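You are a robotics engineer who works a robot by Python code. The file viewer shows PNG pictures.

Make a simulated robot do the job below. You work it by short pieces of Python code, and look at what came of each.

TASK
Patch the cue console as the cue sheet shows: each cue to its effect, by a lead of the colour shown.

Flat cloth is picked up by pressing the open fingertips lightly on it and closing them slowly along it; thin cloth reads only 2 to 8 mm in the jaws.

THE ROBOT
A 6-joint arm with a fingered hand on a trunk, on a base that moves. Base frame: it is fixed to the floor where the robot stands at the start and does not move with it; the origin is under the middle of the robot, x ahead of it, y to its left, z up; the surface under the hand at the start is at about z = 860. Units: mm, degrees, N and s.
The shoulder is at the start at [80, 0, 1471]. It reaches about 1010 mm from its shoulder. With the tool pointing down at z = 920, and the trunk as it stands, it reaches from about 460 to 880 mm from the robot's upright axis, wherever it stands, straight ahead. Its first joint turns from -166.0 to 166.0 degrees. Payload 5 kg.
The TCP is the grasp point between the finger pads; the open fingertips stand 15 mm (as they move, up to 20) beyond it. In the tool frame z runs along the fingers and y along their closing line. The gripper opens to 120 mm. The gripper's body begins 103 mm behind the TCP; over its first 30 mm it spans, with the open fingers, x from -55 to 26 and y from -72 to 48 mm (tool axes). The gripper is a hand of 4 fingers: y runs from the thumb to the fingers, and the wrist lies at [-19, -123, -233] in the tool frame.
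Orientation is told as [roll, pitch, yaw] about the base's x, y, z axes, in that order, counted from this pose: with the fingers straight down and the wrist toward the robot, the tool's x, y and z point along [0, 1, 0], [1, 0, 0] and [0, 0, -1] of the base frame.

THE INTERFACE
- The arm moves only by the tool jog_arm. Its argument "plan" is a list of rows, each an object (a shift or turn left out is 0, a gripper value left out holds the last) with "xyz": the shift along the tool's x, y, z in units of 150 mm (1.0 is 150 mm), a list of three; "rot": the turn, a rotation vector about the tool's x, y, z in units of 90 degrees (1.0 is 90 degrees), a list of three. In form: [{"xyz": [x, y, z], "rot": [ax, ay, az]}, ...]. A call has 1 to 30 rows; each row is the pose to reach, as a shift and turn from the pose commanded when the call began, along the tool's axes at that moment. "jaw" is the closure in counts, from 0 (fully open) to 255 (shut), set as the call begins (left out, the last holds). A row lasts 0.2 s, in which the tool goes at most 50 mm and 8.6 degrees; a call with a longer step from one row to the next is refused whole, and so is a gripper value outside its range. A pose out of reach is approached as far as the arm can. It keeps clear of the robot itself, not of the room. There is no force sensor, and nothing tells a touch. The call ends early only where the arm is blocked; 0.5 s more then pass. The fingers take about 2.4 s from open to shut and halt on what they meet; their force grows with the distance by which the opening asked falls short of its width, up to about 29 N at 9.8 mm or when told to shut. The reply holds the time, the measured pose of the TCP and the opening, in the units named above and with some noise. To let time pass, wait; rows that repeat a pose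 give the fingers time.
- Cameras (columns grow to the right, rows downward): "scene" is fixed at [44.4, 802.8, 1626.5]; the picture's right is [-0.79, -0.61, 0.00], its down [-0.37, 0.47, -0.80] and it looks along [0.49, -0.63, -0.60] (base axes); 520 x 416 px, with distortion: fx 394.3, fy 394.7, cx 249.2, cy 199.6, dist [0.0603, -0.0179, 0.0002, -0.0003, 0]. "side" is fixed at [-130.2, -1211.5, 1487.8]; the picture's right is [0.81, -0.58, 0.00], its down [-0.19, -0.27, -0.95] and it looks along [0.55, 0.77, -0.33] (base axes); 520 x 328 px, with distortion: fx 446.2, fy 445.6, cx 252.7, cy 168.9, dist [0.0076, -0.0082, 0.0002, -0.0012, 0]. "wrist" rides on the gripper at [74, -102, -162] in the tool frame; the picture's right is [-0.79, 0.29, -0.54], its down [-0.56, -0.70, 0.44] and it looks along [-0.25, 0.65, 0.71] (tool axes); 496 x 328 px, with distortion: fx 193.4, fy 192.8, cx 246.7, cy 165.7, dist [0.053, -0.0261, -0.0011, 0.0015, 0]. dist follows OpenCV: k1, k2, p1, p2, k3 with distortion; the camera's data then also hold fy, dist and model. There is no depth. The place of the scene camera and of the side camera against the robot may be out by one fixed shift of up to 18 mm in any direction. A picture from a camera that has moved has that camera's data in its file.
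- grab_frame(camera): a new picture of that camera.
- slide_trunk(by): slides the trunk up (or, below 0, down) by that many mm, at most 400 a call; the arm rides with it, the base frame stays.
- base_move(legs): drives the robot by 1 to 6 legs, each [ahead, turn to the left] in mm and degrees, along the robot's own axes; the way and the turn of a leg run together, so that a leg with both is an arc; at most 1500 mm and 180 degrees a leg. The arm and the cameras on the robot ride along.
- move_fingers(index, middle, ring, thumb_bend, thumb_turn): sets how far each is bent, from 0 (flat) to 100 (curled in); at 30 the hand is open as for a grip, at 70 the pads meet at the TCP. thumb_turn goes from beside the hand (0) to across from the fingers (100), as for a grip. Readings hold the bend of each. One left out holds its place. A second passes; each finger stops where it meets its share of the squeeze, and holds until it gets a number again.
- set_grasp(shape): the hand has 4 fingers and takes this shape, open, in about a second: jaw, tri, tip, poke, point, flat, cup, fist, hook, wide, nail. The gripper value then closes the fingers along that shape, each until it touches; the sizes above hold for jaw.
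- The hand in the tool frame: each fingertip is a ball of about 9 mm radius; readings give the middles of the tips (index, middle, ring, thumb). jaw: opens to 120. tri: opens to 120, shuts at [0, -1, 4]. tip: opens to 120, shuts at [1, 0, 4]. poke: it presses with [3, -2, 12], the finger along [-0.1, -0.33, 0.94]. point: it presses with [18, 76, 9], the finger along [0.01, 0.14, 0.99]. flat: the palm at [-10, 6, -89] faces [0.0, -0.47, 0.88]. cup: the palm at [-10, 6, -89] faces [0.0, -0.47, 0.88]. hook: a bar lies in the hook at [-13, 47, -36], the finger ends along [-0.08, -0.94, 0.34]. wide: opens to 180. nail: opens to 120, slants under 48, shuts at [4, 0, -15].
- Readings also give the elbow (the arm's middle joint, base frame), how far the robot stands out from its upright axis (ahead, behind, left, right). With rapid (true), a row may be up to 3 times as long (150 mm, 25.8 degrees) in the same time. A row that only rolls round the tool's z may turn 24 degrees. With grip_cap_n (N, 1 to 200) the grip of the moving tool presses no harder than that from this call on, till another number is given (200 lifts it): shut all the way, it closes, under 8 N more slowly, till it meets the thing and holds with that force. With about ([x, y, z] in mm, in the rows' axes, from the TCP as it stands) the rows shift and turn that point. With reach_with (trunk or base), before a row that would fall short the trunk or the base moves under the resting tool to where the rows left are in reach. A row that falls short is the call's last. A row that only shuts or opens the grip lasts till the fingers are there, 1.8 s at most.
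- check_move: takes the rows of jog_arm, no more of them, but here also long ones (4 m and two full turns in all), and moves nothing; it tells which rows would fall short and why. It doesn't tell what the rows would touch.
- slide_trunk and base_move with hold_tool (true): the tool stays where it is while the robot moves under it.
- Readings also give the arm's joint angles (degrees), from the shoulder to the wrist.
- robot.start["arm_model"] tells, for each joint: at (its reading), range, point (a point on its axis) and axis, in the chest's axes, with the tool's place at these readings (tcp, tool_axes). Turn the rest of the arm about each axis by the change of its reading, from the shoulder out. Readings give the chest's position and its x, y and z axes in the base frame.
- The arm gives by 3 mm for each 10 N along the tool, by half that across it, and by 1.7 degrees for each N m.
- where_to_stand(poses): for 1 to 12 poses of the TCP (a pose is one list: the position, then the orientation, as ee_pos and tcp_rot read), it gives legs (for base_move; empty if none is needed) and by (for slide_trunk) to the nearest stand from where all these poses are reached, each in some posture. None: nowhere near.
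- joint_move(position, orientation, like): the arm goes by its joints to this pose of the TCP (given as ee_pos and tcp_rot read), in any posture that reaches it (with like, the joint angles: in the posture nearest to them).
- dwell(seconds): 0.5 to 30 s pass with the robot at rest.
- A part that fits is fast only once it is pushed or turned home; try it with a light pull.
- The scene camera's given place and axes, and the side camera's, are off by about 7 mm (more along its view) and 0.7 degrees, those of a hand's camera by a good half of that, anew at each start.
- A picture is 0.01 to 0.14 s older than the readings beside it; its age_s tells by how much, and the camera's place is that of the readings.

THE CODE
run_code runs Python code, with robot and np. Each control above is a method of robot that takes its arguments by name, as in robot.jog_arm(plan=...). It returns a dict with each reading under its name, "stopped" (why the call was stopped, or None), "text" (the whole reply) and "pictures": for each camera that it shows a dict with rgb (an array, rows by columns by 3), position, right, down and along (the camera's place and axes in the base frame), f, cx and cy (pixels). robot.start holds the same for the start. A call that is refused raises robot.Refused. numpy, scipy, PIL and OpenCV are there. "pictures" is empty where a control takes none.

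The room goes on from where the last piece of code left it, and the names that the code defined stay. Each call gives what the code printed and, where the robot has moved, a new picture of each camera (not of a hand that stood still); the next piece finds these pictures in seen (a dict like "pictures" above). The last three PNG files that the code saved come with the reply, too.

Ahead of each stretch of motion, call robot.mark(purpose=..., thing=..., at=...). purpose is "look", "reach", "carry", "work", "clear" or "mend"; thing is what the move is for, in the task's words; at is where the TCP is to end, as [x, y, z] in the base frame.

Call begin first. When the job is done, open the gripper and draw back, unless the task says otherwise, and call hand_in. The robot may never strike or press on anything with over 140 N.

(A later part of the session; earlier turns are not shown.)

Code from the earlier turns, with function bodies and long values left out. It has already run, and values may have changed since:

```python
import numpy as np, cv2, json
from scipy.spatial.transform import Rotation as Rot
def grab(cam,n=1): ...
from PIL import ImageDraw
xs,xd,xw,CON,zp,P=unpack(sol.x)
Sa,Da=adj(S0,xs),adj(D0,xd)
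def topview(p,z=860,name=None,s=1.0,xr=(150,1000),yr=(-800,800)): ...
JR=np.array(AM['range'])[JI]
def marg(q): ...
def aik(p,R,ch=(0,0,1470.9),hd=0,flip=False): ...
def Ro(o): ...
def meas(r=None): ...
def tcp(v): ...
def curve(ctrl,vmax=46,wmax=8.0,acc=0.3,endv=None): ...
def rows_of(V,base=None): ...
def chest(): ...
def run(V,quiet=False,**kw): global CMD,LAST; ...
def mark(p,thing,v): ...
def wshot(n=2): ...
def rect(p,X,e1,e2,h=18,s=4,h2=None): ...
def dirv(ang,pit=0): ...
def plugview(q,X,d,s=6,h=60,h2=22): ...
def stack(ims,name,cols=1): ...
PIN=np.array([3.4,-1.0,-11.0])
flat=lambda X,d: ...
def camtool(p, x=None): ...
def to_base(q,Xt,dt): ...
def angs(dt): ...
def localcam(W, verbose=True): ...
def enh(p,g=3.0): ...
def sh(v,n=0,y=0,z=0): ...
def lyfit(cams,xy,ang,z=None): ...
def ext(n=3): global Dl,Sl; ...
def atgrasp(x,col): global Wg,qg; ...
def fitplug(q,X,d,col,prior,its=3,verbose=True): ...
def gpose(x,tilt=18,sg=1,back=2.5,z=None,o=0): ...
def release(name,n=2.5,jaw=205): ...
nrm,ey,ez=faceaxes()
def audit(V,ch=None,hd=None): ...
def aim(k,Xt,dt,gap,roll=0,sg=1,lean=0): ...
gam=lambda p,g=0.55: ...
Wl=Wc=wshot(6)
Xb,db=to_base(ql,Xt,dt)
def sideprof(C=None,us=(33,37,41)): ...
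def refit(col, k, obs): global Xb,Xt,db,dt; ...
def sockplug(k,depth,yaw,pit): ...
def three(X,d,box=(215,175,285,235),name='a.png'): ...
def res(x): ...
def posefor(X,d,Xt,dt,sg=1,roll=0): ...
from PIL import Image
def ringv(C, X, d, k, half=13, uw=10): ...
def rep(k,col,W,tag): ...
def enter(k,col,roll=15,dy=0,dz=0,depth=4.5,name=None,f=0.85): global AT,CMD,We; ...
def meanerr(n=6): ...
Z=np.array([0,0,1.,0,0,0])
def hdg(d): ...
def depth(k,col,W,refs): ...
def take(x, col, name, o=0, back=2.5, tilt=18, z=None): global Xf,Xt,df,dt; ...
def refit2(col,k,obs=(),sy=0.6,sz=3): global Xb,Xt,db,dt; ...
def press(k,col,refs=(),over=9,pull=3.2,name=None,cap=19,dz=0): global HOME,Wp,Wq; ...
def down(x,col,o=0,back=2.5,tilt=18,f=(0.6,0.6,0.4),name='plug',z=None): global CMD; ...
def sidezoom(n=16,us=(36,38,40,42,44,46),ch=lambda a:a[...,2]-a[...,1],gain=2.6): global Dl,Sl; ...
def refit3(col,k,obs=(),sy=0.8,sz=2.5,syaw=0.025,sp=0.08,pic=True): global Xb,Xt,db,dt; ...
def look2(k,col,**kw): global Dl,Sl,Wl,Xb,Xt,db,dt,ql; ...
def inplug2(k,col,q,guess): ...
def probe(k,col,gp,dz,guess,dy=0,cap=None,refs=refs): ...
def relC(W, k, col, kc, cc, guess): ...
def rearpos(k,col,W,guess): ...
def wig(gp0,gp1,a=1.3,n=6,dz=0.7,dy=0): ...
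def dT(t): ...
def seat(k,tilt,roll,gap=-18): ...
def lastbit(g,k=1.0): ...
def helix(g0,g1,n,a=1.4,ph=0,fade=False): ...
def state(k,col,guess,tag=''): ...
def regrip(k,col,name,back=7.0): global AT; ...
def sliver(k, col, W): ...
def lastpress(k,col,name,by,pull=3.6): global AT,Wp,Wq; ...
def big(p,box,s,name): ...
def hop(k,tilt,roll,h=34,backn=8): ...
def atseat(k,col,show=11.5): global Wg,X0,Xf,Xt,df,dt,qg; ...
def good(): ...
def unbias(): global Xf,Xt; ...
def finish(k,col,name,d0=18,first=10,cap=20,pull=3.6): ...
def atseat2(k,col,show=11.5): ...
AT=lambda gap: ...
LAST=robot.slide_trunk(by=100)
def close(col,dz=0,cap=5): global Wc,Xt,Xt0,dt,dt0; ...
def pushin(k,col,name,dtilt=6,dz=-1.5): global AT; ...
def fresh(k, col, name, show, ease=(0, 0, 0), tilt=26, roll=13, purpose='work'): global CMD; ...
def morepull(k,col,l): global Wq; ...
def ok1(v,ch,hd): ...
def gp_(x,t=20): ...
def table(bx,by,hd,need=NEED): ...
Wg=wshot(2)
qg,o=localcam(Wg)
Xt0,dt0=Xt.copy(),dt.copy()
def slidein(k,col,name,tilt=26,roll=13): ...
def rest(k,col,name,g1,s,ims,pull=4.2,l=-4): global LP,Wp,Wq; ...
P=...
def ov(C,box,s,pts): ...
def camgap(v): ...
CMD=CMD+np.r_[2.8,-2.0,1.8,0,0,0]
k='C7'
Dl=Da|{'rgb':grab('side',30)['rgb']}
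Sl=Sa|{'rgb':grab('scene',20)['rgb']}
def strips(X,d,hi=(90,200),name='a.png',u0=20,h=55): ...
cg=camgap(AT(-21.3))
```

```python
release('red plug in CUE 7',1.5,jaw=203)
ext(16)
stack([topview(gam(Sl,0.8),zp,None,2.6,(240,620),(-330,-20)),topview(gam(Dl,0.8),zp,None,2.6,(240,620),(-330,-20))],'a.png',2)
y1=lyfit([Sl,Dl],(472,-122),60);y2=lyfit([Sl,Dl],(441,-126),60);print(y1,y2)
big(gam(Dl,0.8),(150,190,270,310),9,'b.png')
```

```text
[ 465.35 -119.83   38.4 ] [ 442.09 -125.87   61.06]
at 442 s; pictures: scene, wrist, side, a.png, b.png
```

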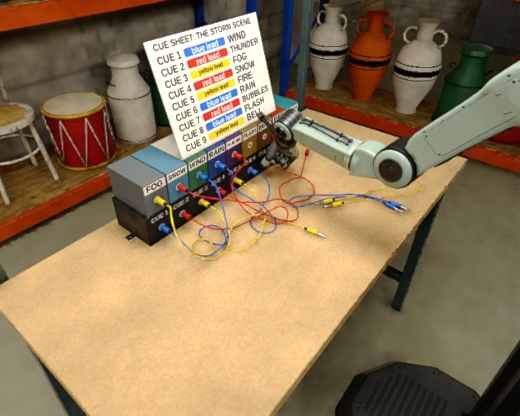

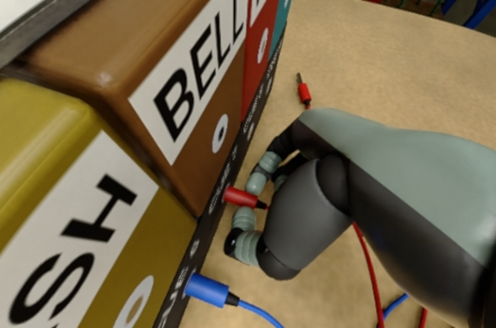

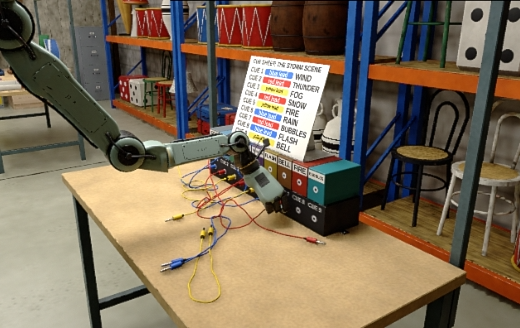

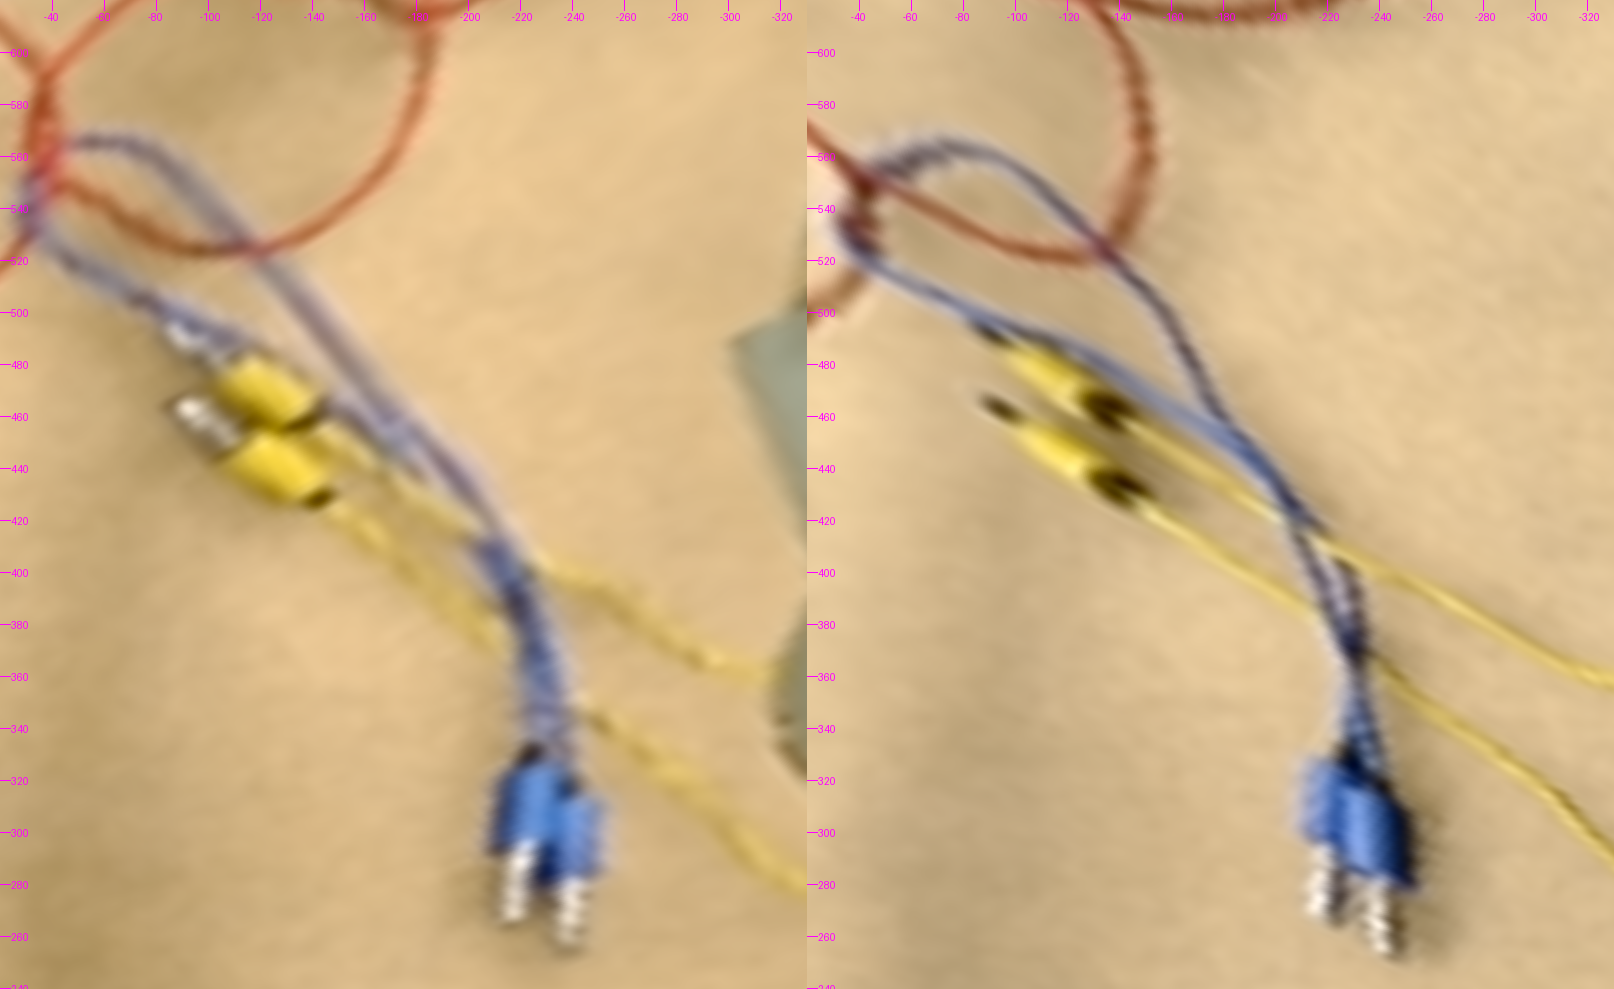

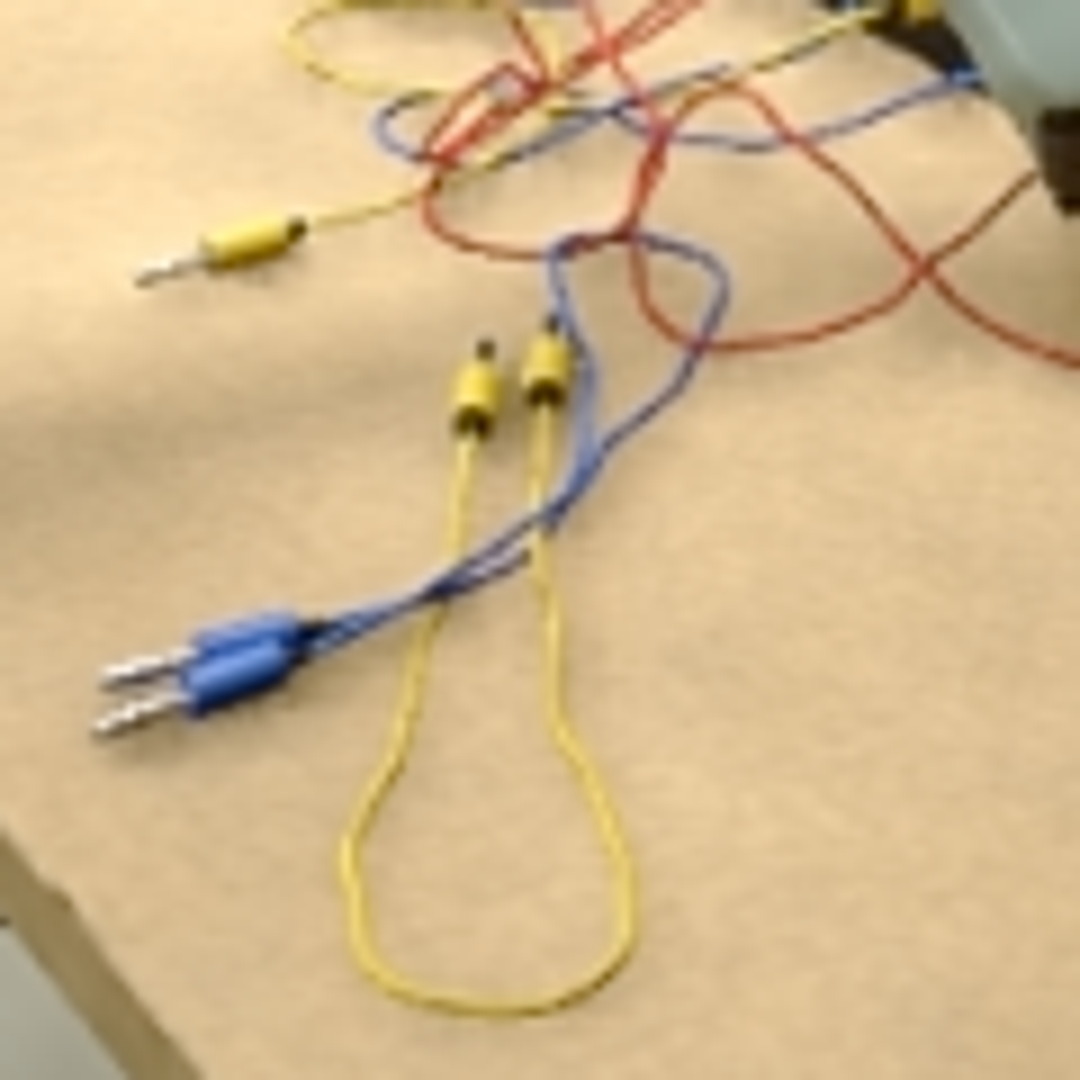

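```python
b1=np.array([311,-223,172.]);b2=np.array([299,-239,182.])
ch,hd=chest()
for zc in (1471,1521,1540,1560):
    c_=np.r_[ch[:2],zc]
    for nm,v in (('entry',np.r_[256,-249,866.6,182,20,0]),('grip',np.r_[302,-242,866.3,182,20,0]),('hover',np.r_[256,-249,895,182,20,0]),('C8',seat('C8',26,15,-35)),('C8 in',seat('C8',20,15,-21)),('C9',seat('C9',26,15,-35)),('C9 in',seat('C9',20,15,-21))):
        print(zc,nm,audit([v],c_,hd))
```

```text
1471 entry rows 1 margin -17 bend 76 step 0 elbow x 183 (>15) z 1092 gap 371 qend [  48.   17.   76.   14. -132. -128.]
1471 grip rows 1 margin -14 bend 69 step 0 elbow x 212 (>15) z 1105 gap 325 qend [  44.   21.   69.   17. -129. -123.]
1471 hover rows 1 margin -21 bend 81 step 0 elbow x 183 (>15) z 1092 gap 371 qend [  48.   17.   81.   15. -136. -126.]
1471 C8 rows 1 margin 51 bend 56 step 0 elbow x 333 (>15) z 1156 gap 10 qend [ 14.  34.  56. -20. -64.  93.]
1471 C8 in rows 1 margin 45 bend 56 step 0 elbow x 338 (>15) z 1161 gap 24 qend [ 14.  35.  56. -20. -70.  89.]
1471 C9 rows 1 margin 45 bend 47 step 0 elbow x 346 (>15) z 1178 gap 10 qend [ 21.  39.  47. -17. -59.  87.]
1471 C9 in rows 1 margin 45 bend 47 step 0 elbow x 352 (>15) z 1184 gap 24 qend [ 21.  40.  47. -18. -64.  84.]
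1521 entry rows 1 margin -8 bend 65 step 0 elbow x 189 (>15) z 1146 gap 371 qend [  48.   18.   65.   12. -123. -130.]
1521 grip rows 1 margin -4 bend 58 step 0 elbow x 220 (>15) z 1161 gap 325 qend [  44.   23.   58.   15. -119. -126.]
1521 hover rows 1 margin -13 bend 71 step 0 elbow x 185 (>15) z 1143 gap 371 qend [  48.   17.   71.   13. -128. -129.]
1521 C8 rows 1 margin 41 bend 43 step 0 elbow x 345 (>15) z 1217 gap 10 qend [ 14.  36.  43. -22. -55.  98.]
1521 C8 in rows 1 margin 41 bend 43 step 0 elbow x 349 (>15) z 1221 gap 24 qend [ 14.  37.  43. -21. -60.  93.]
1521 C9 rows 1 margin 28 bend 30 step 0 elbow x 367 (>15) z 1251 gap 10 qend [ 21.  43.  30. -20. -46.  93.]
1521 C9 in rows 1 margin 28 bend 30 step 0 elbow x 371 (>15) z 1257 gap 24 qend [ 21.  44.  30. -20. -52.  88.]
1540 entry rows 1 margin -4 bend 61 step 0 elbow x 193 (>15) z 1167 gap 371 qend [  48.   19.   61.   12. -119. -131.]
1540 grip rows 1 margin -0 bend 53 step 0 elbow x 225 (>15) z 1184 gap 325 qend [  44.   24.   53.   14. -115. -127.]
1540 hover rows 1 margin -10 bend 67 step 0 elbow x 187 (>15) z 1164 gap 371 qend [  48.   18.   67.   13. -125. -130.]
1540 C8 rows 1 margin 34 bend 36 step 0 elbow x 355 (>15) z 1245 gap 10 qend [ 14.  38.  36. -24. -50. 100.]
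1540 C8 in rows 1 margin 34 bend 36 step 0 elbow x 358 (>15) z 1249 gap 24 qend [ 14.  39.  36. -22. -56.  95.]
1540 C9 OUT OF REACH at rows [0]
1540 C9 in OUT OF REACH at rows [0]
1560 entry rows 1 margin -0 bend 55 step 0 elbow x 198 (>15) z 1191 gap 371 qend [  48.   20.   55.   11. -115. -132.]
1560 grip rows 1 margin 4 bend 46 step 0 elbow x 233 (>15) z 1210 gap 325 qend [  44.   26.   46.   14. -111. -129.]
1560 hover rows 1 margin -6 bend 63 step 0 elbow x 191 (>15) z 1186 gap 371 qend [  48.   18.   63.   12. -121. -131.]
1560 C8 rows 1 margin 23 bend 25 step 0 elbow x 374 (>15) z 1285 gap 10 qend [ 14.  42.  25. -27. -43. 105.]
1560 C8 in rows 1 margin 24 bend 26 step 0 elbow x 375 (>15) z 1287 gap 24 qend [ 14.  43.  26. -25. -50.  99.]
1560 C9 OUT OF REACH at rows [0]
1560 C9 in OUT OF REACH at rows [0]
at 442 s; pictures: none, as the robot has not moved
```

```python
print(LAST['trunk travel left (down, up)'] if 'trunk travel left (down, up)' in LAST else [k for k in LAST])
c0=CMD.copy();u0=np.r_[-Ro(CMD[3:])[:,2],0,0,0];r1=sh(c0+u0*30,-8)
c_=np.r_[ch[:2],ch[2]+88]
for tl in (6,10,14,18,20):
    print(tl,[ (ro,round(marg(aik(tcp(v),Ro(v[3:]),c_,hd)))) for ro in (-3,0,3) for v in [np.r_[256,-249,893,182,tl,ro]]],[ (ro,round(marg(aik(tcp(v),Ro(v[3:]),c_,hd)))) for ro in (-3,0,3) for v in [np.r_[302,-242,866,182,tl,ro]]])
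h=np.r_[262,-249,895,182,6,0];s0=r1+88*Z
V=curve([s0,sh(s0,-50,0,0)+[0,0,0,12,0,-4],[540,-170,1000,60,14,4],[400,-210,955,125,4,0],[285,-245,915,176,3,0],h],vmax=46,wmax=8.3)
print(audit(V,c_,hd));print([round(marg(aik(tcp(v),Ro(v[3:]),c_,hd))) for v in V]);print([round(camgap(v)) for v in [r1,s0]+list(V[:6])])
```

```text
[-750.0, 90.0]
6 [(-3, -6), (0, -5), (3, -4)] [(-3, 3), (0, 3), (3, 4)]
10 [(-3, -6), (0, -5), (3, -4)] [(-3, 3), (0, 3), (3, 4)]
14 [(-3, -6), (0, -6), (3, -5)] [(-3, 3), (0, 3), (3, 4)]
18 [(-3, -6), (0, -6), (3, -5)] [(-3, 4), (0, 3), (3, 4)]
20 [(-3, -6), (0, -6), (3, -5)] [(-3, 4), (0, 4), (3, 4)]
rows 25 margin -5 bend 74 step 11 elbow x 142 (>15) z 1157 gap 49 qend [  52.   13.   74.   19. -120. -138.]
[40, 40, 42, 43, 43, 44, 44, 43, 43, 41, 39, 37, 34, 30, 26, 22, 18, 14, 9, 5, 2, -1, -3, -4, -5]
[62, 88, 102, 125, 153, 178, 202, 219]
at 442 s; pictures: none, as the robot has not moved
```

```python
NEED2={'bR':[np.r_[256,-249,893,182,18,0],np.r_[302,-242,900,182,20,0]],
'C8':[seat('C8',26,15,-35),seat('C8',20,15,-21)],'C9':[seat('C9',26,15,-35),seat('C9',20,15,-21)],
'yR':[np.r_[442,-126,893,61,20,0],np.r_[442,-126,866,61,20,0]],'yM':[np.r_[436,31,893,184,20,0]],
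'E6':[seat('E6',26,15,-35),seat('E6',20,15,50)],'E7':[seat('E7',26,15,-35),seat('E7',20,15,50)],'E8':[seat('E8',26,15,-35),seat('E8',20,15,50)],'E9':[seat('E9',26,15,-35),seat('E9',20,15,50)],
'Pa':[np.r_[691,-337,866,-20,30,6]]}
ZS=list(range(1320,1561,20))
for bx,by in ((-54,0),(-115,0),(-145,0),(-175,0),(-200,0)):
    t=table(bx,by,0,NEED2);print(bx,by,{k_:(v[0],v[-1]) if v else None for k_,v in t.items()})
```

```text
-54 0 {'bR': None, 'C8': (1320, 1560), 'C9': (1320, 1520), 'yR': (1360, 1560), 'yM': (1540, 1560), 'E6': (1380, 1560), 'E7': (1360, 1560), 'E8': (1340, 1560), 'E9': (1320, 1560), 'Pa': (1320, 1480)}
-115 0 {'bR': None, 'C8': (1320, 1460), 'C9': (1320, 1420), 'yR': (1360, 1560), 'yM': (1500, 1560), 'E6': (1340, 1560), 'E7': (1320, 1560), 'E8': (1320, 1560), 'E9': (1320, 1520), 'Pa': (1320, 1380)}
-145 0 {'bR': None, 'C8': (1320, 1380), 'C9': (1320, 1340), 'yR': (1360, 1560), 'yM': (1460, 1520), 'E6': (1320, 1520), 'E7': (1320, 1520), 'E8': (1320, 1500), 'E9': (1320, 1440), 'Pa': (1320, 1320)}
-175 0 {'bR': None, 'C8': None, 'C9': None, 'yR': (1360, 1560), 'yM': (1440, 1460), 'E6': (1320, 1440), 'E7': (1320, 1440), 'E8': (1320, 1400), 'E9': (1320, 1320), 'Pa': None}
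-200 0 {'bR': None, 'C8': None, 'C9': None, 'yR': (1360, 1560), 'yM': (1400, 1420), 'E6': (1320, 1360), 'E7': (1320, 1340), 'E8': None, 'E9': None, 'Pa': None}
at 442 s; pictures: none, as the robot has not moved
```

```python
def mb(v,c_,hd=0):
    q=aik(tcp(v),Ro(v[3:]),c_,hd);return None if q is None else (round(marg(q)),round(q[2]))
print(JR)
for bx in (-54,-75,-95,-115,-135):
    c_=np.r_[bx,0,1559]
    for ps in (165,182,200):
        print(bx,ps,[mb(np.r_[x_,y_,z_,ps,tl,ro],c_) for x_,y_,z_,tl,ro in ((258,-249,888,14,3),(258,-249,867,14,3),(302,-242,866,20,0),(302,-242,890,20,0))])
```

```text
[[-164.  164.]
 [ -66.  124.]
 [   2.  147.]
 [-164.  164.]
 [-115.  115.]
 [-172.  172.]]
-54 165 [(0, 72), (3, 67), (6, 50), (1, 57)]
-54 182 [(-4, 70), (0, 65), (4, 46), (-1, 54)]
-54 200 [(-6, 70), (-2, 66), (2, 47), (-4, 54)]
-75 165 [(1, 69), (5, 64), (9, 45), (3, 52)]
-75 182 [(-2, 67), (2, 62), (7, 40), (1, 49)]
-75 200 [(-4, 67), (0, 62), (5, 40), (-1, 48)]
-95 165 [(3, 66), (6, 61), (12, 38), (6, 48)]
-95 182 [(-1, 63), (4, 58), (11, 32), (4, 43)]
-95 200 [(-3, 63), (1, 58), (9, 30), (2, 42)]
-115 165 [(4, 62), (8, 57), (16, 30), (9, 42)]
-115 182 [(1, 59), (5, 54), None, (7, 35)]
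-115 200 [(-1, 59), (3, 53), None, (6, 33)]
-135 165 [(6, 59), (10, 53), None, (12, 34)]
-135 182 [(3, 55), (8, 49), None, (14, 22)]
-135 200 [(1, 54), (5, 47), None, None]
at 442 s; pictures: none, as the robot has not moved
```

```python
c_=np.r_[ch[:2],ch[2]+89]
h=np.r_[272,-243,890,158,15,3];s0=r1+89*Z
V=curve([s0,sh(s0,-50,0,0)+[0,0,0,12,0,-4],[540,-170,995,55,18,6],[400,-210,945,110,15,4],[295,-240,908,152,15,3],h],vmax=46,wmax=8.3)
print(audit(V,c_,hd),[round(marg(aik(tcp(v),Ro(v[3:]),c_,hd))) for v in V][-8:])
mark('clear','red plug in CUE 7',r1);run([c0+u0*12,sh(c0+u0*24,-3),r1],quiet=True)
mark('reach','blue plug for CUE 8',np.r_[302,-241,866.3,182,20,0])
d=min(89,LAST['trunk travel left (down, up)'][1]);LAST=robot.slide_trunk(by=d);CMD=CMD+d*Z;print(d,LAST['stopped'],LAST['chest position'],(meas()-CMD).round(1))
print(robot.check_move(plan=rows_of(V))['text'][:600])
```

```text
rows 22 margin 2 bend 72 step 12 elbow x 143 (>15) z 1158 gap 49 qend [  53.   13.   72.   24. -113. -112.] [20, 16, 12, 8, 5, 3, 2, 2]
89 None [-55.2, 0.9, 1560.3] [ 0.2 -0.8 -0.3  0.3 -0.1  0.1]
every row is in reach
fingertips at the last pose, as now bent (base frame): [[282.0, -223.0, 893.0], [296.0, -255.0, 929.0], [317.0, -267.0, 933.0], [267.0, -264.0, 896.0]]
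at 445 s; pictures: scene, wrist, side
```

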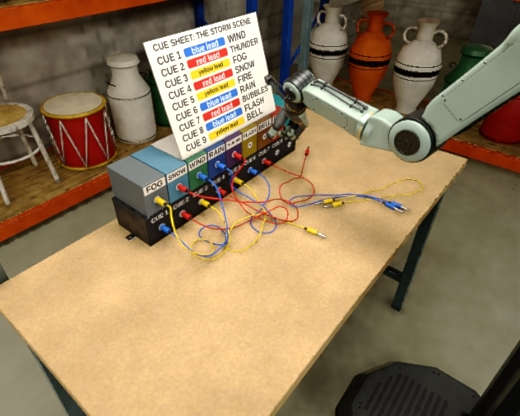

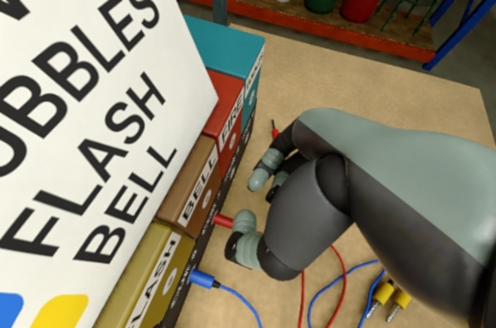

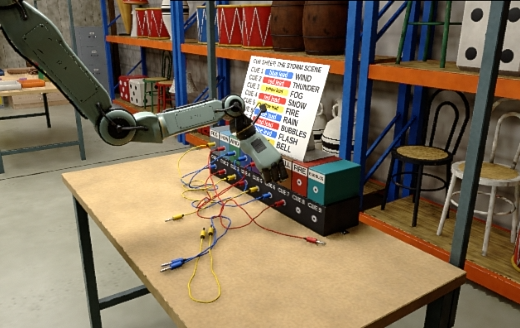

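```python
run(V,jaw=212)
W=wshot(4);qw,o=localcam(W);print('he',to_base(qw,PIN,nrm)[0]-CMD[:3])
topview(enh(qw,1.2),zp,'a.png',6,(230,400),(-300,-170))
for x in (b1,b2):
    X_,d_=fitplug(qw,np.r_[x[:2],zp],dirv(x[2]),'b',flat);print(X_,hdg(d_))
```

```text
t 449.9 stop None pose [ 271.8 -243.4  890.   158.    14.9    3. ] err [-0.2 -0.4  0.   0.  -0.1  0. ] w 20.4 tips [3.6, 19.3, -13.6] [3.1, -21.7, -15.8] chz 1560.3
 no sockets seen
he [-0.7   0.92  1.03]
 fit cost 0.0 pin n=1 rms 0.00 body n=0 w 0.0 tip nan front 15.7 rear -20.3
[ 310.51 -222.92  867.17] 172.01718187679774
 fit cost 0.0 pin n=0 rms 0.00 body n=0 w 0.0 tip nan front 15.7 rear -12.3
[ 294.46 -238.58  867.17] -178.1426615512074
at 450 s; pictures: scene, wrist, side, a.png
```

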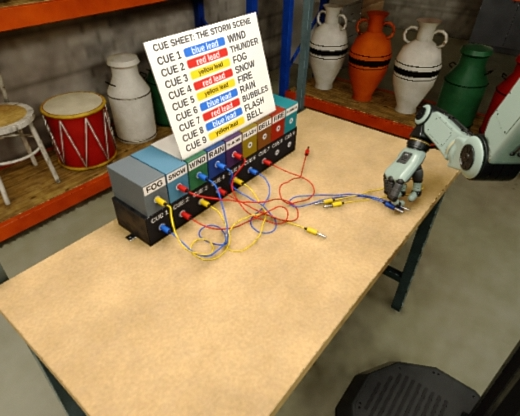

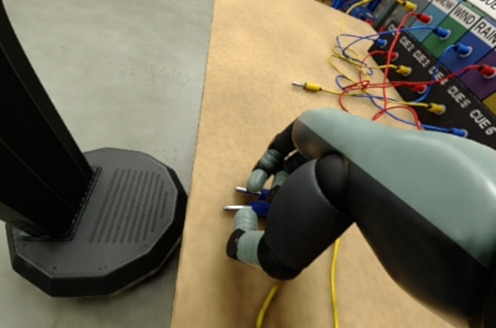

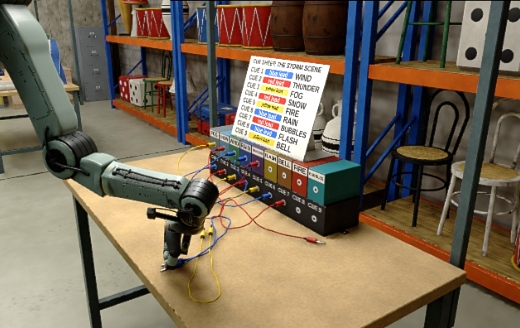

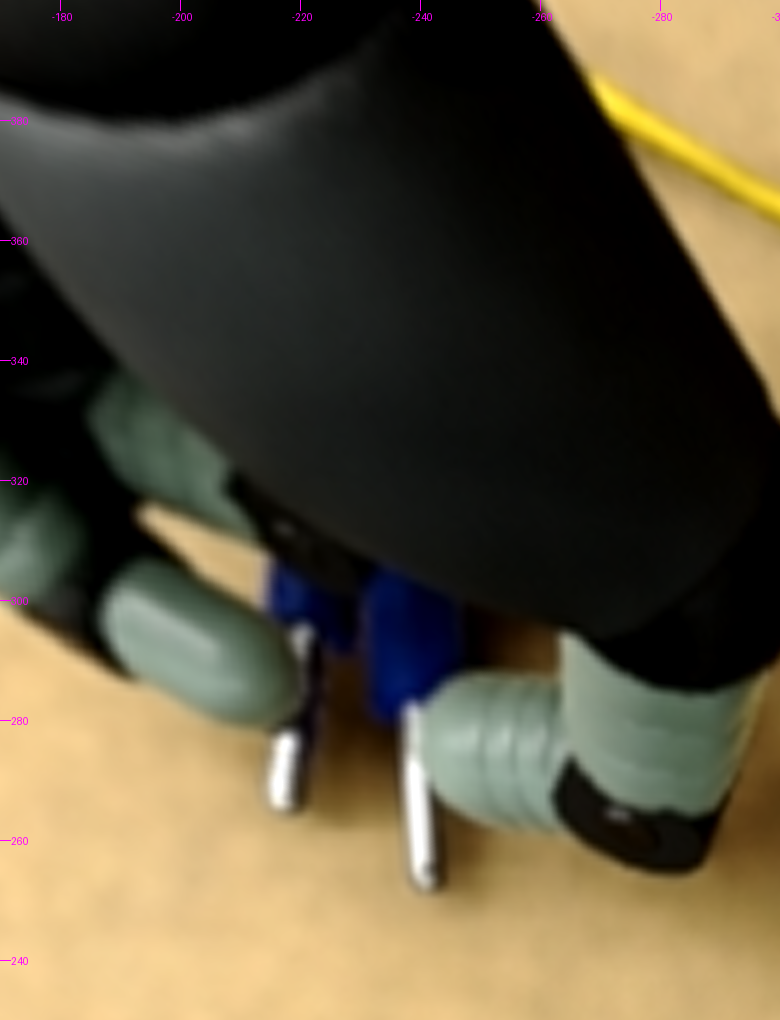

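```python
CMD=CMD+np.r_[-0.5,0.6,0.4,0,0,0]
b2=np.array([296.5,-238.1,183.5])
def byindex(x,y,z,ps,tl,ro,off=20.3):
    v=np.r_[x,y,z,ps,tl,ro];v[:2]-=off*Ro(v[3:])[:2,1];return v
P=[byindex(268,-225.5,886,156,15,3),byindex(258,-226,881,156,15,3),byindex(255.5,-226.5,873,157,15,2.5),byindex(257,-226.5,867.3,160,15.5,2),
   byindex(264,-225.5,866.8,165,16.5,1.5),byindex(273,-223.5,866.7,171,17.5,1),byindex(283,-221.5,866.6,176,18.5,0.5),byindex(293,-220.5,866.5,181,19.5,0),byindex(299,-220.3,866.3,183.5,20,0)]
ch,hd=chest();print([mb(v,ch,hd) for v in P]);t=robot.check_move(plan=rows_of(np.array(P)))['text'];print(t[:200])
if 'every row' in t:
    run(P)
    Xf,df,Xt,dt=atgrasp(b2,'b');print('he',to_base(qg,PIN,nrm)[0]-CMD[:3]);plugview(enh(qg,1.3),Xf,df,s=7,h=65,h2=50).save('a.png')
```

```text
Traceback (most recent call last):
  File "code226", line 5, in <module>
    P=[byindex(268,-225.5,886,156,15,3),byindex(258,-226,881,156,15,3),byindex(255.5,-226.5,873,157,15,2.5),byindex(257,-226.5,867.3,160,15.5,2),
                                        ~~~~~~~^^^^^^^^^^^^^^^^^^^^^^^
  File "code226", line 4, in byindex
    v=np.r_[x,y,z,ps,tl,ro];v[:2]-=off*Ro(v[3:])[:2,1];return v
                            ^^^^^^^^^^^^^^^^^^^^^^^^^^
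numpy._core._exceptions._UFuncOutputCastingError: Cannot cast ufunc 'subtract' output from dtype('float64') to dtype('int64') with casting rule 'same_kind'
at 450 s; pictures: none, as the robot has not moved
```

```python
def byindex(x,y,z,ps,tl,ro,off=20.3):
    v=np.array([x,y,z,ps,tl,ro],float);v[:2]-=off*Ro(v[3:])[:2,1];return v
P=[byindex(268,-225.5,886,156,15,3),byindex(258,-226,881,156,15,3),byindex(255.5,-226.5,873,157,15,2.5),byindex(257,-226.5,867.3,160,15.5,2),
   byindex(264,-225.5,866.8,165,16.5,1.5),byindex(273,-223.5,866.7,171,17.5,1),byindex(283,-221.5,866.6,176,18.5,0.5),byindex(293,-220.5,866.5,181,19.5,0),byindex(299,-220.3,866.3,183.5,20,0)]
ch,hd=chest();print([mb(v,ch,hd) for v in P]);t=robot.check_move(plan=rows_of(np.array(P)))['text'];print(t[:200])
if 'every row' in t:
    run(P)
    Xf,df,Xt,dt=atgrasp(b2,'b');print('he',to_base(qg,PIN,nrm)[0]-CMD[:3]);plugview(enh(qg,1.3),Xf,df,s=7,h=65,h2=50).save('a.png')
```

```text
[(2, 72), (2, 72), (3, 70), (3, 66), (3, 63), (3, 59), (3, 54), (3, 49), (4, 46)]
every row is in reach
fingertips at the last pose, as now bent (base frame): [[301.0, -221.0, 869.0], [331.0, -244.0, 903.0], [355.0, -246.0, 904.0], [305.0, -262.0, 870.0]]
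t 452.2 stop None pose [ 301.1 -241.2  867.9  183.8   19.8   -0.2] err [ 0.9 -0.6  1.6  0.3 -0.2 -0.2] w 21.5 tips [3.7, 20.3, -14.9] [3.1, -21.7, -15.8] chz 1560.3
 no sockets seen
 fit cost 1.7 pin n=3 rms 0.10 body n=2 w 13.9 tip 45.2 front 15.7 rear -13.4
 plug [ 302.54 -233.93  867.17] ang -167.2 in tool [  0.48   2.82 -11.71] [19.86 -9.01]
he [-0.43  2.62  1.17]
at 452 s; pictures: scene, wrist, side, a.png
```

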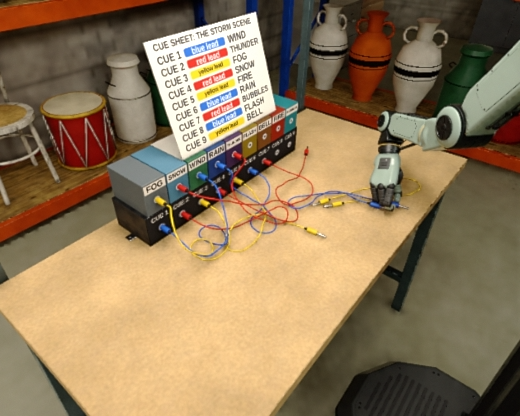

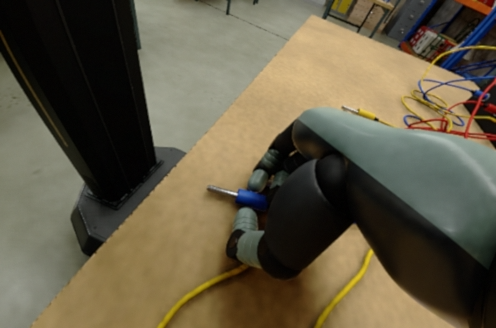

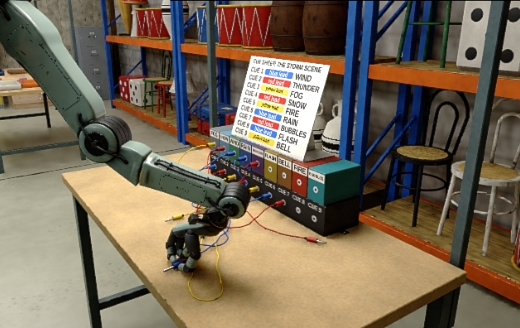

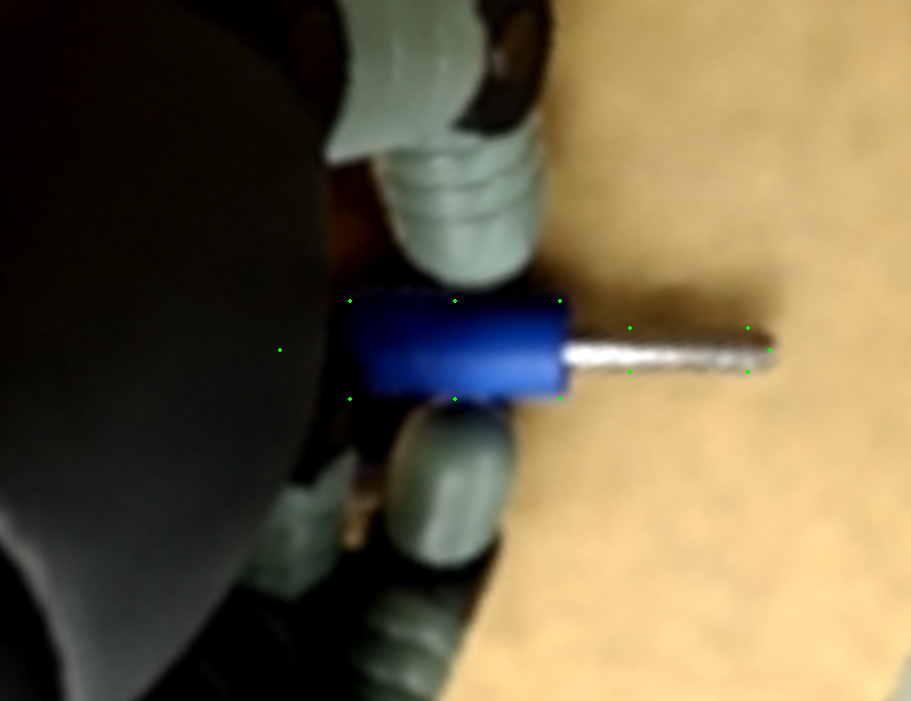

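```python
ext(16)
big(gam(Dl,0.6),(150,215,240,290),12,'a.png');big(gam(Sl,0.6),(310,170,420,225),12,'b.png');big(gam(Wg,0.5),(200,130,320,250),8,'c.png')
```

```text
at 452 s; pictures: a.png, b.png, c.png
```

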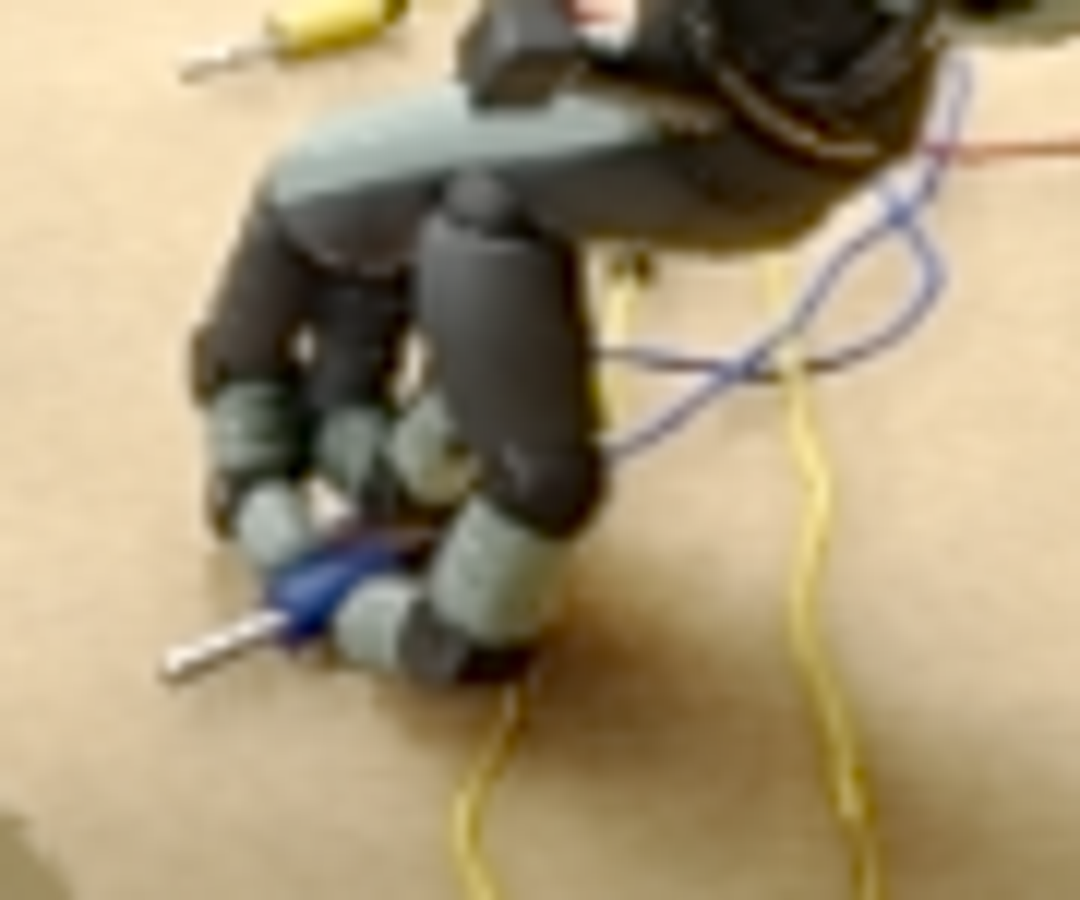

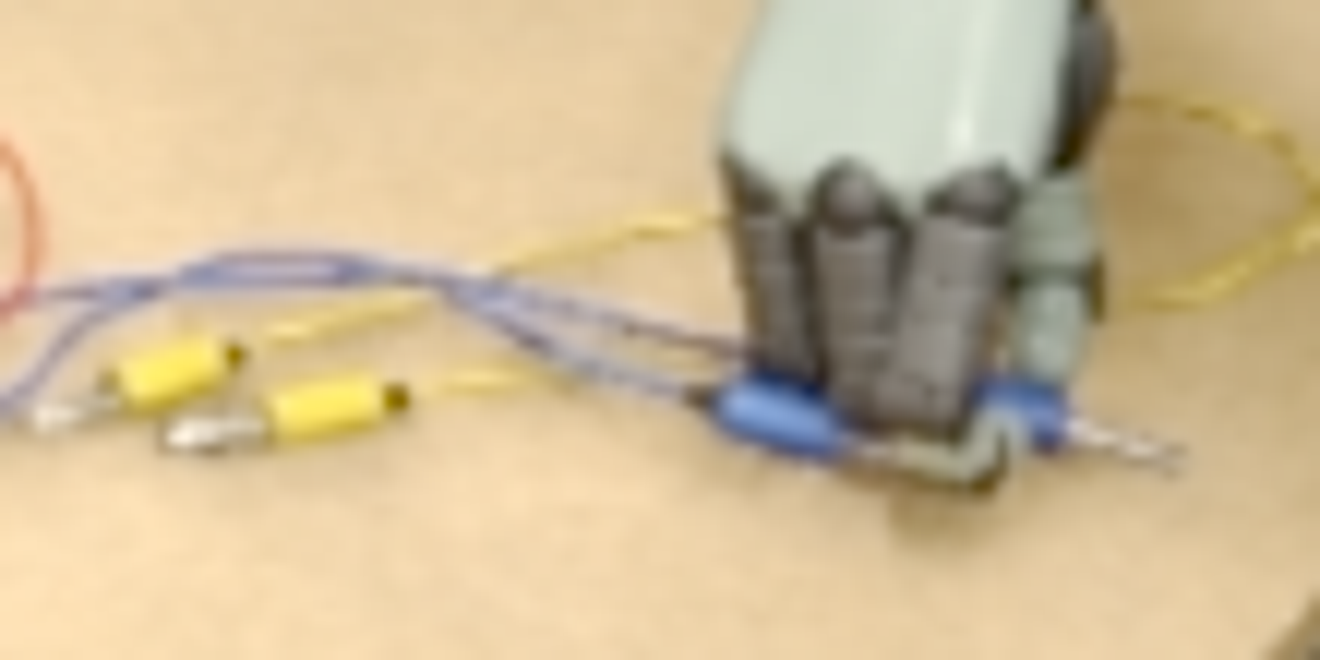

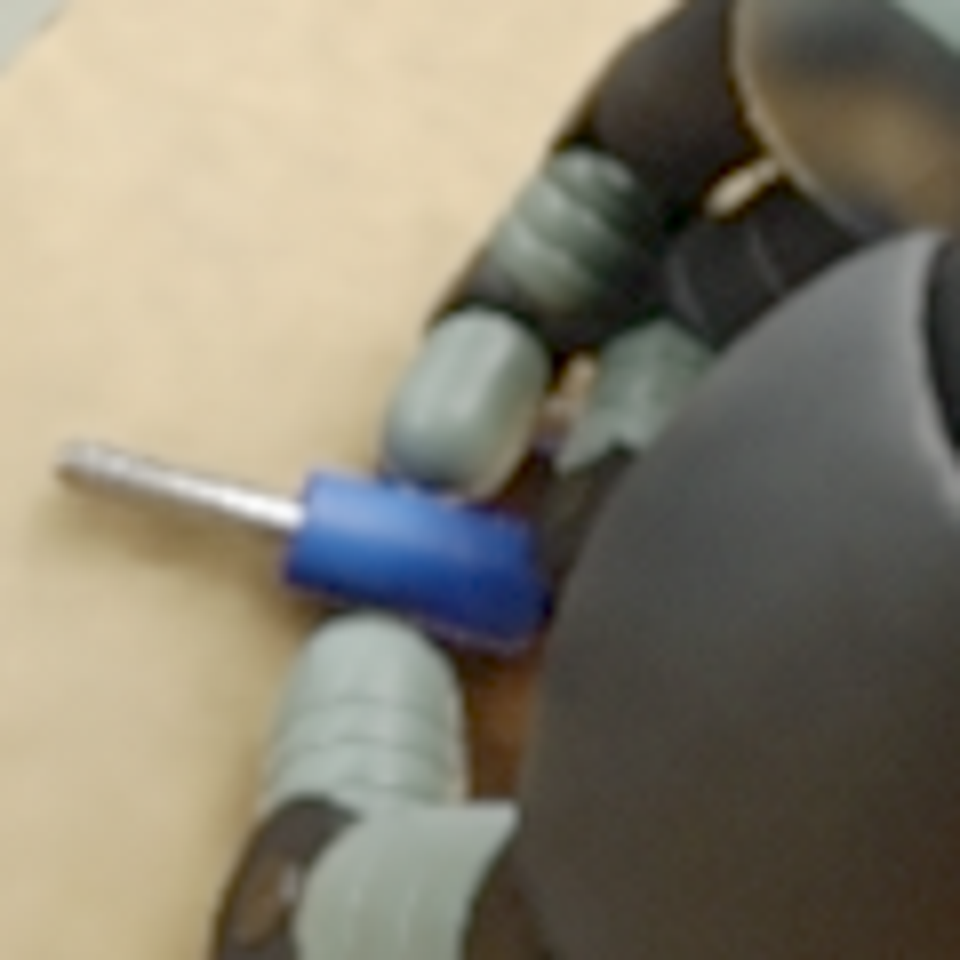

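```python
CMD=CMD+np.r_[0,2.0,0.6,0,0,0]
g=gpose(np.r_[Xf[:2],191.],20,back=2.5,z=866.2);print(g,mb(g,ch,hd))
run([(CMD+g)/2,g]);x=np.r_[Xf[:2],192.]
Xf,df,Xt,dt=atgrasp(x,'b')
if abs(Xt[0]-5.9)<3.5 and abs(Xt[1]+1)<3.5 and abs(Xt[2]+10.6)<2 and abs(angs(dt)[1])<9:
    w=close('b');plugview(enh(camtool(Wc),1.3),Xt,dt,s=7,h=65,h2=40).save('a.png')
else: plugview(enh(qg,1.3),Xf,df,s=7,h=65,h2=50).save('a.png')
```

```text
[ 305.   -233.46  866.2   191.     20.      0.  ] (3, 46)
t 453.1 stop None pose [ 307.  -238.2  866.2  191.    20.     0.1] err [ 2.  -4.7  0.   0.   0.   0.1] w 20.3 tips [3.9, 19.7, -14.3] [3.1, -21.7, -15.8] chz 1560.3
 no sockets seen
 fit cost 1.0 pin n=2 rms 0.04 body n=3 w 13.2 tip 45.7 front 15.6 rear -15.8
 plug [ 303.4  -235.54  867.17] ang -164.9 in tool [  6.88  -0.33 -10.8 ] [19.73 -3.97]
 fit cost 1.2 pin n=0 rms 0.00 body n=2 w 13.3 tip nan front 15.6 rear -16.3
 closed w 9.2 [4.8, 12.0, -15.2] [2.8, -17.2, -16.5] in tool [  7.02  -2.98 -10.94] [ 20.02 -11.12] ym -3.5 hz 12.6/12.7
at 454 s; pictures: scene, wrist, side, a.png
```

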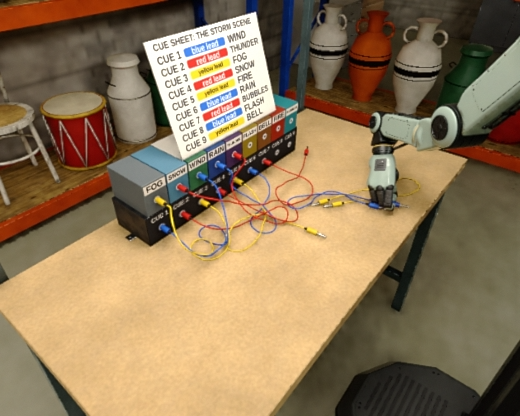

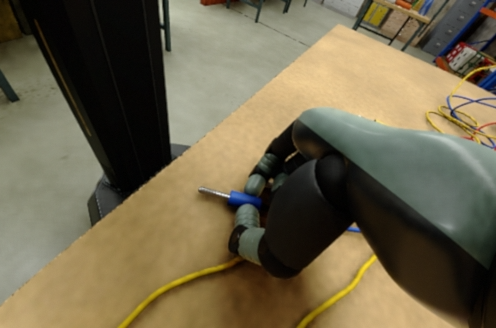

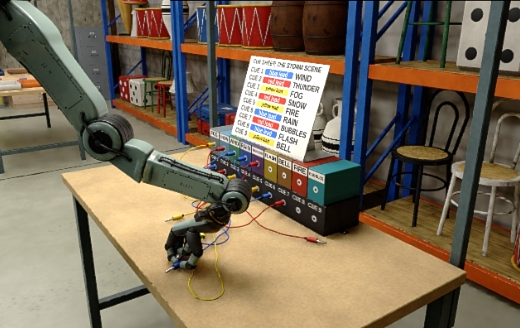

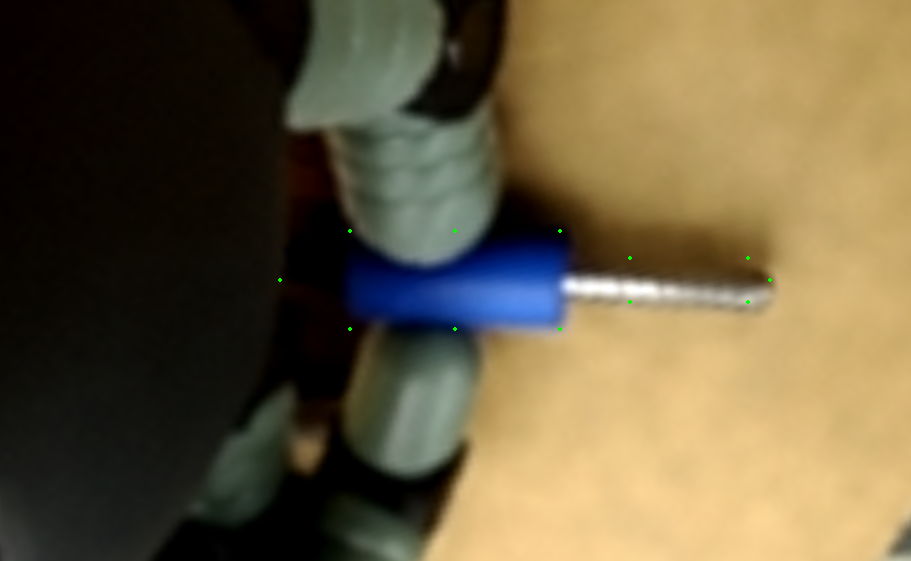

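```python
def yawed(d,deg):
    up=np.cross(d,[0,1.,0]);up/=np.linalg.norm(up);return Rot.from_rotvec(up*np.radians(deg)).as_matrix()@d
print(angs(yawed(dt0,2.6)));dt0=yawed(dt0,2.6);Xt0=Xt0+[0,0.3,0];Xt,dt=Xt0.copy(),dt0.copy()
CMD=CMD+np.r_[1,-2.5,0,0,0,0]
k='C8';pi=aim(k,Xt,dt,16,15);g=CMD.copy();p2=pi+45*Z;print(pi)
V=np.r_[[g+[1,0,7,0,0,0],g+[4,0,15,-1,0,0]],curve([g+[4,0,15,-1,0,0],g+[25,-10,45,-14,0,0],[400,-290,945,130,20,4],[510,-310,955,60,20,9],sh(p2,-60,-20)+[0,0,0,12,0,0],sh(p2,-20),p2],vmax=40,wmax=8.3)]
ch,hd=chest();print(audit(V),[mb(v,ch,hd)[0] for v in V][:8],min(camgap(v) for v in V),camgap(pi),camgap(aim(k,Xt,dt,-21.3,15)))
t=robot.check_move(plan=rows_of(V))['text'];print(t[:100])
if 'every row' in t and abs(angs(dt)[1]+8.5)<0.5:
    mark('carry','blue plug into CUE 8',pi);run(V,grip_cap_n=9)
    LAST=robot.slide_trunk(by=-45);CMD=CMD-45*Z;look2(k,'b',syaw=0.06)
```

```text
[20.02 -8.52]
[ 672.86 -215.56  902.4    -9.96   17.75   14.83]
rows 29 margin 0 bend 47 step 13 elbow x 192 (>15) z 1178 gap 59 qend [ 13.  33.  54. -23. -71.  99.] [2, 0, 0, 0, 1, 3, 5, 7] 57.930536336376804 36.18294220674573 7.137966135178317
would fall short: row 25 (row 25: the arm is stretched; short by 16.0 mm and 267.0 degrees; another
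at 455 s; pictures: scene, wrist, side
```

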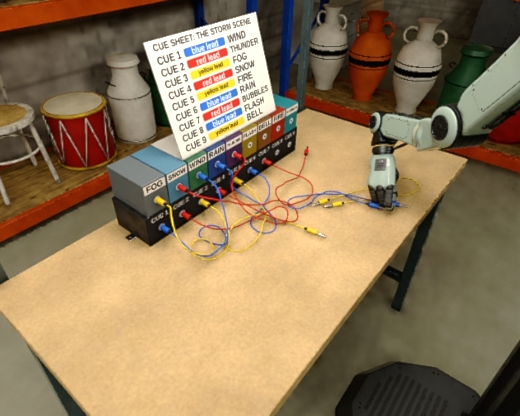

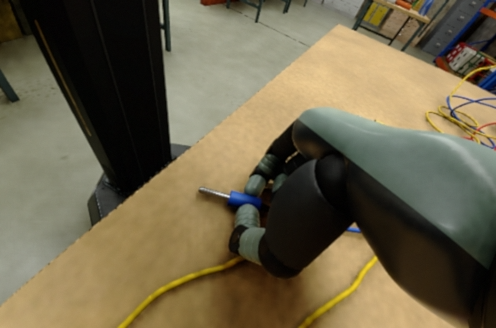

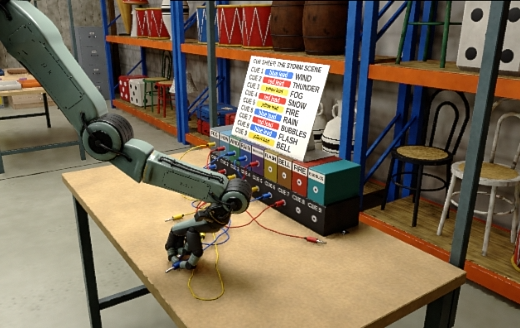

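```python
m=np.r_[575,-275,975,24,20,12]
V1=np.r_[[g+[1,0,7,0,0,0],g+[4,0,15,-1,0,0]],curve([g+[4,0,15,-1,0,0],g+[25,-10,45,-14,0,0],[400,-285,945,130,20,4],[500,-305,972,66,20,9],m],vmax=40,wmax=8.3)]
V2=curve([m-45*Z,sh(pi,-62,-20,14)+[0,0,0,12,0,0],sh(pi,-24,0,1),pi],vmax=32,wmax=8)
print(audit(V1),audit(V2,ch-[0,0,45],hd));t=robot.check_move(plan=rows_of(V1))['text'];print(t[:100])
if 'every row' in t:
    mark('carry','blue plug into CUE 8',pi);run(V1,grip_cap_n=9)
    LAST=robot.slide_trunk(by=-45);CMD=CMD-45*Z
    if LAST['gripper_width']>5: run(V2);look2(k,'b',syaw=0.06)
```

```text
rows 25 margin 0 bend 47 step 11 elbow x 192 (>15) z 1178 gap 135 qend [ 30.  17.  83.  -2. -68.  45.] rows 7 margin 42 bend 54 step 12 elbow x 217 (>15) z 1137 gap 57 qend [ 13.  33.  54. -23. -71.  99.]
every row is in reach
fingertips at the last pose, as now bent (base frame): [[581.0, -288.0, 975.0]
t 460.2 stop None pose [ 575.7 -274.9  975.5   24.4   20.    12.1] err [0.7 0.1 0.5 0.4 0.  0.1] w 6.4 tips [5.6, 11.2, -14.7] [2.5, -16.6, -16.0] chz 1560.3
t 463.2 stop None pose [ 671.4 -215.8  901.5   -9.6   18.2   14.7] err [-1.5 -0.2 -0.9  0.4  0.5 -0.1] w 6.3 tips [5.6, 11.2, -14.7] [2.5, -16.6, -16.0] chz 1515.3
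 sockets ['C8', 'E8'] shift [ 0.13  0.23  0.79 -0.01  0.01 -0.01] cost 0.4
 fit cost 0.5 pin n=11 rms 0.02 body n=3 w 13.4 tip 45.4 front 15.7 rear -15.9
 ym -3.6 in hand [ 6.11 -3.99 -8.8 ] [18.28 -7.03] tip rel socket [-17.57   0.59  -1.75] yaw,pitch [-1.49  1.46]
 hand err [-1.6 -0.1 -1. ]
at 463 s; pictures: scene, wrist, side, b.png
```

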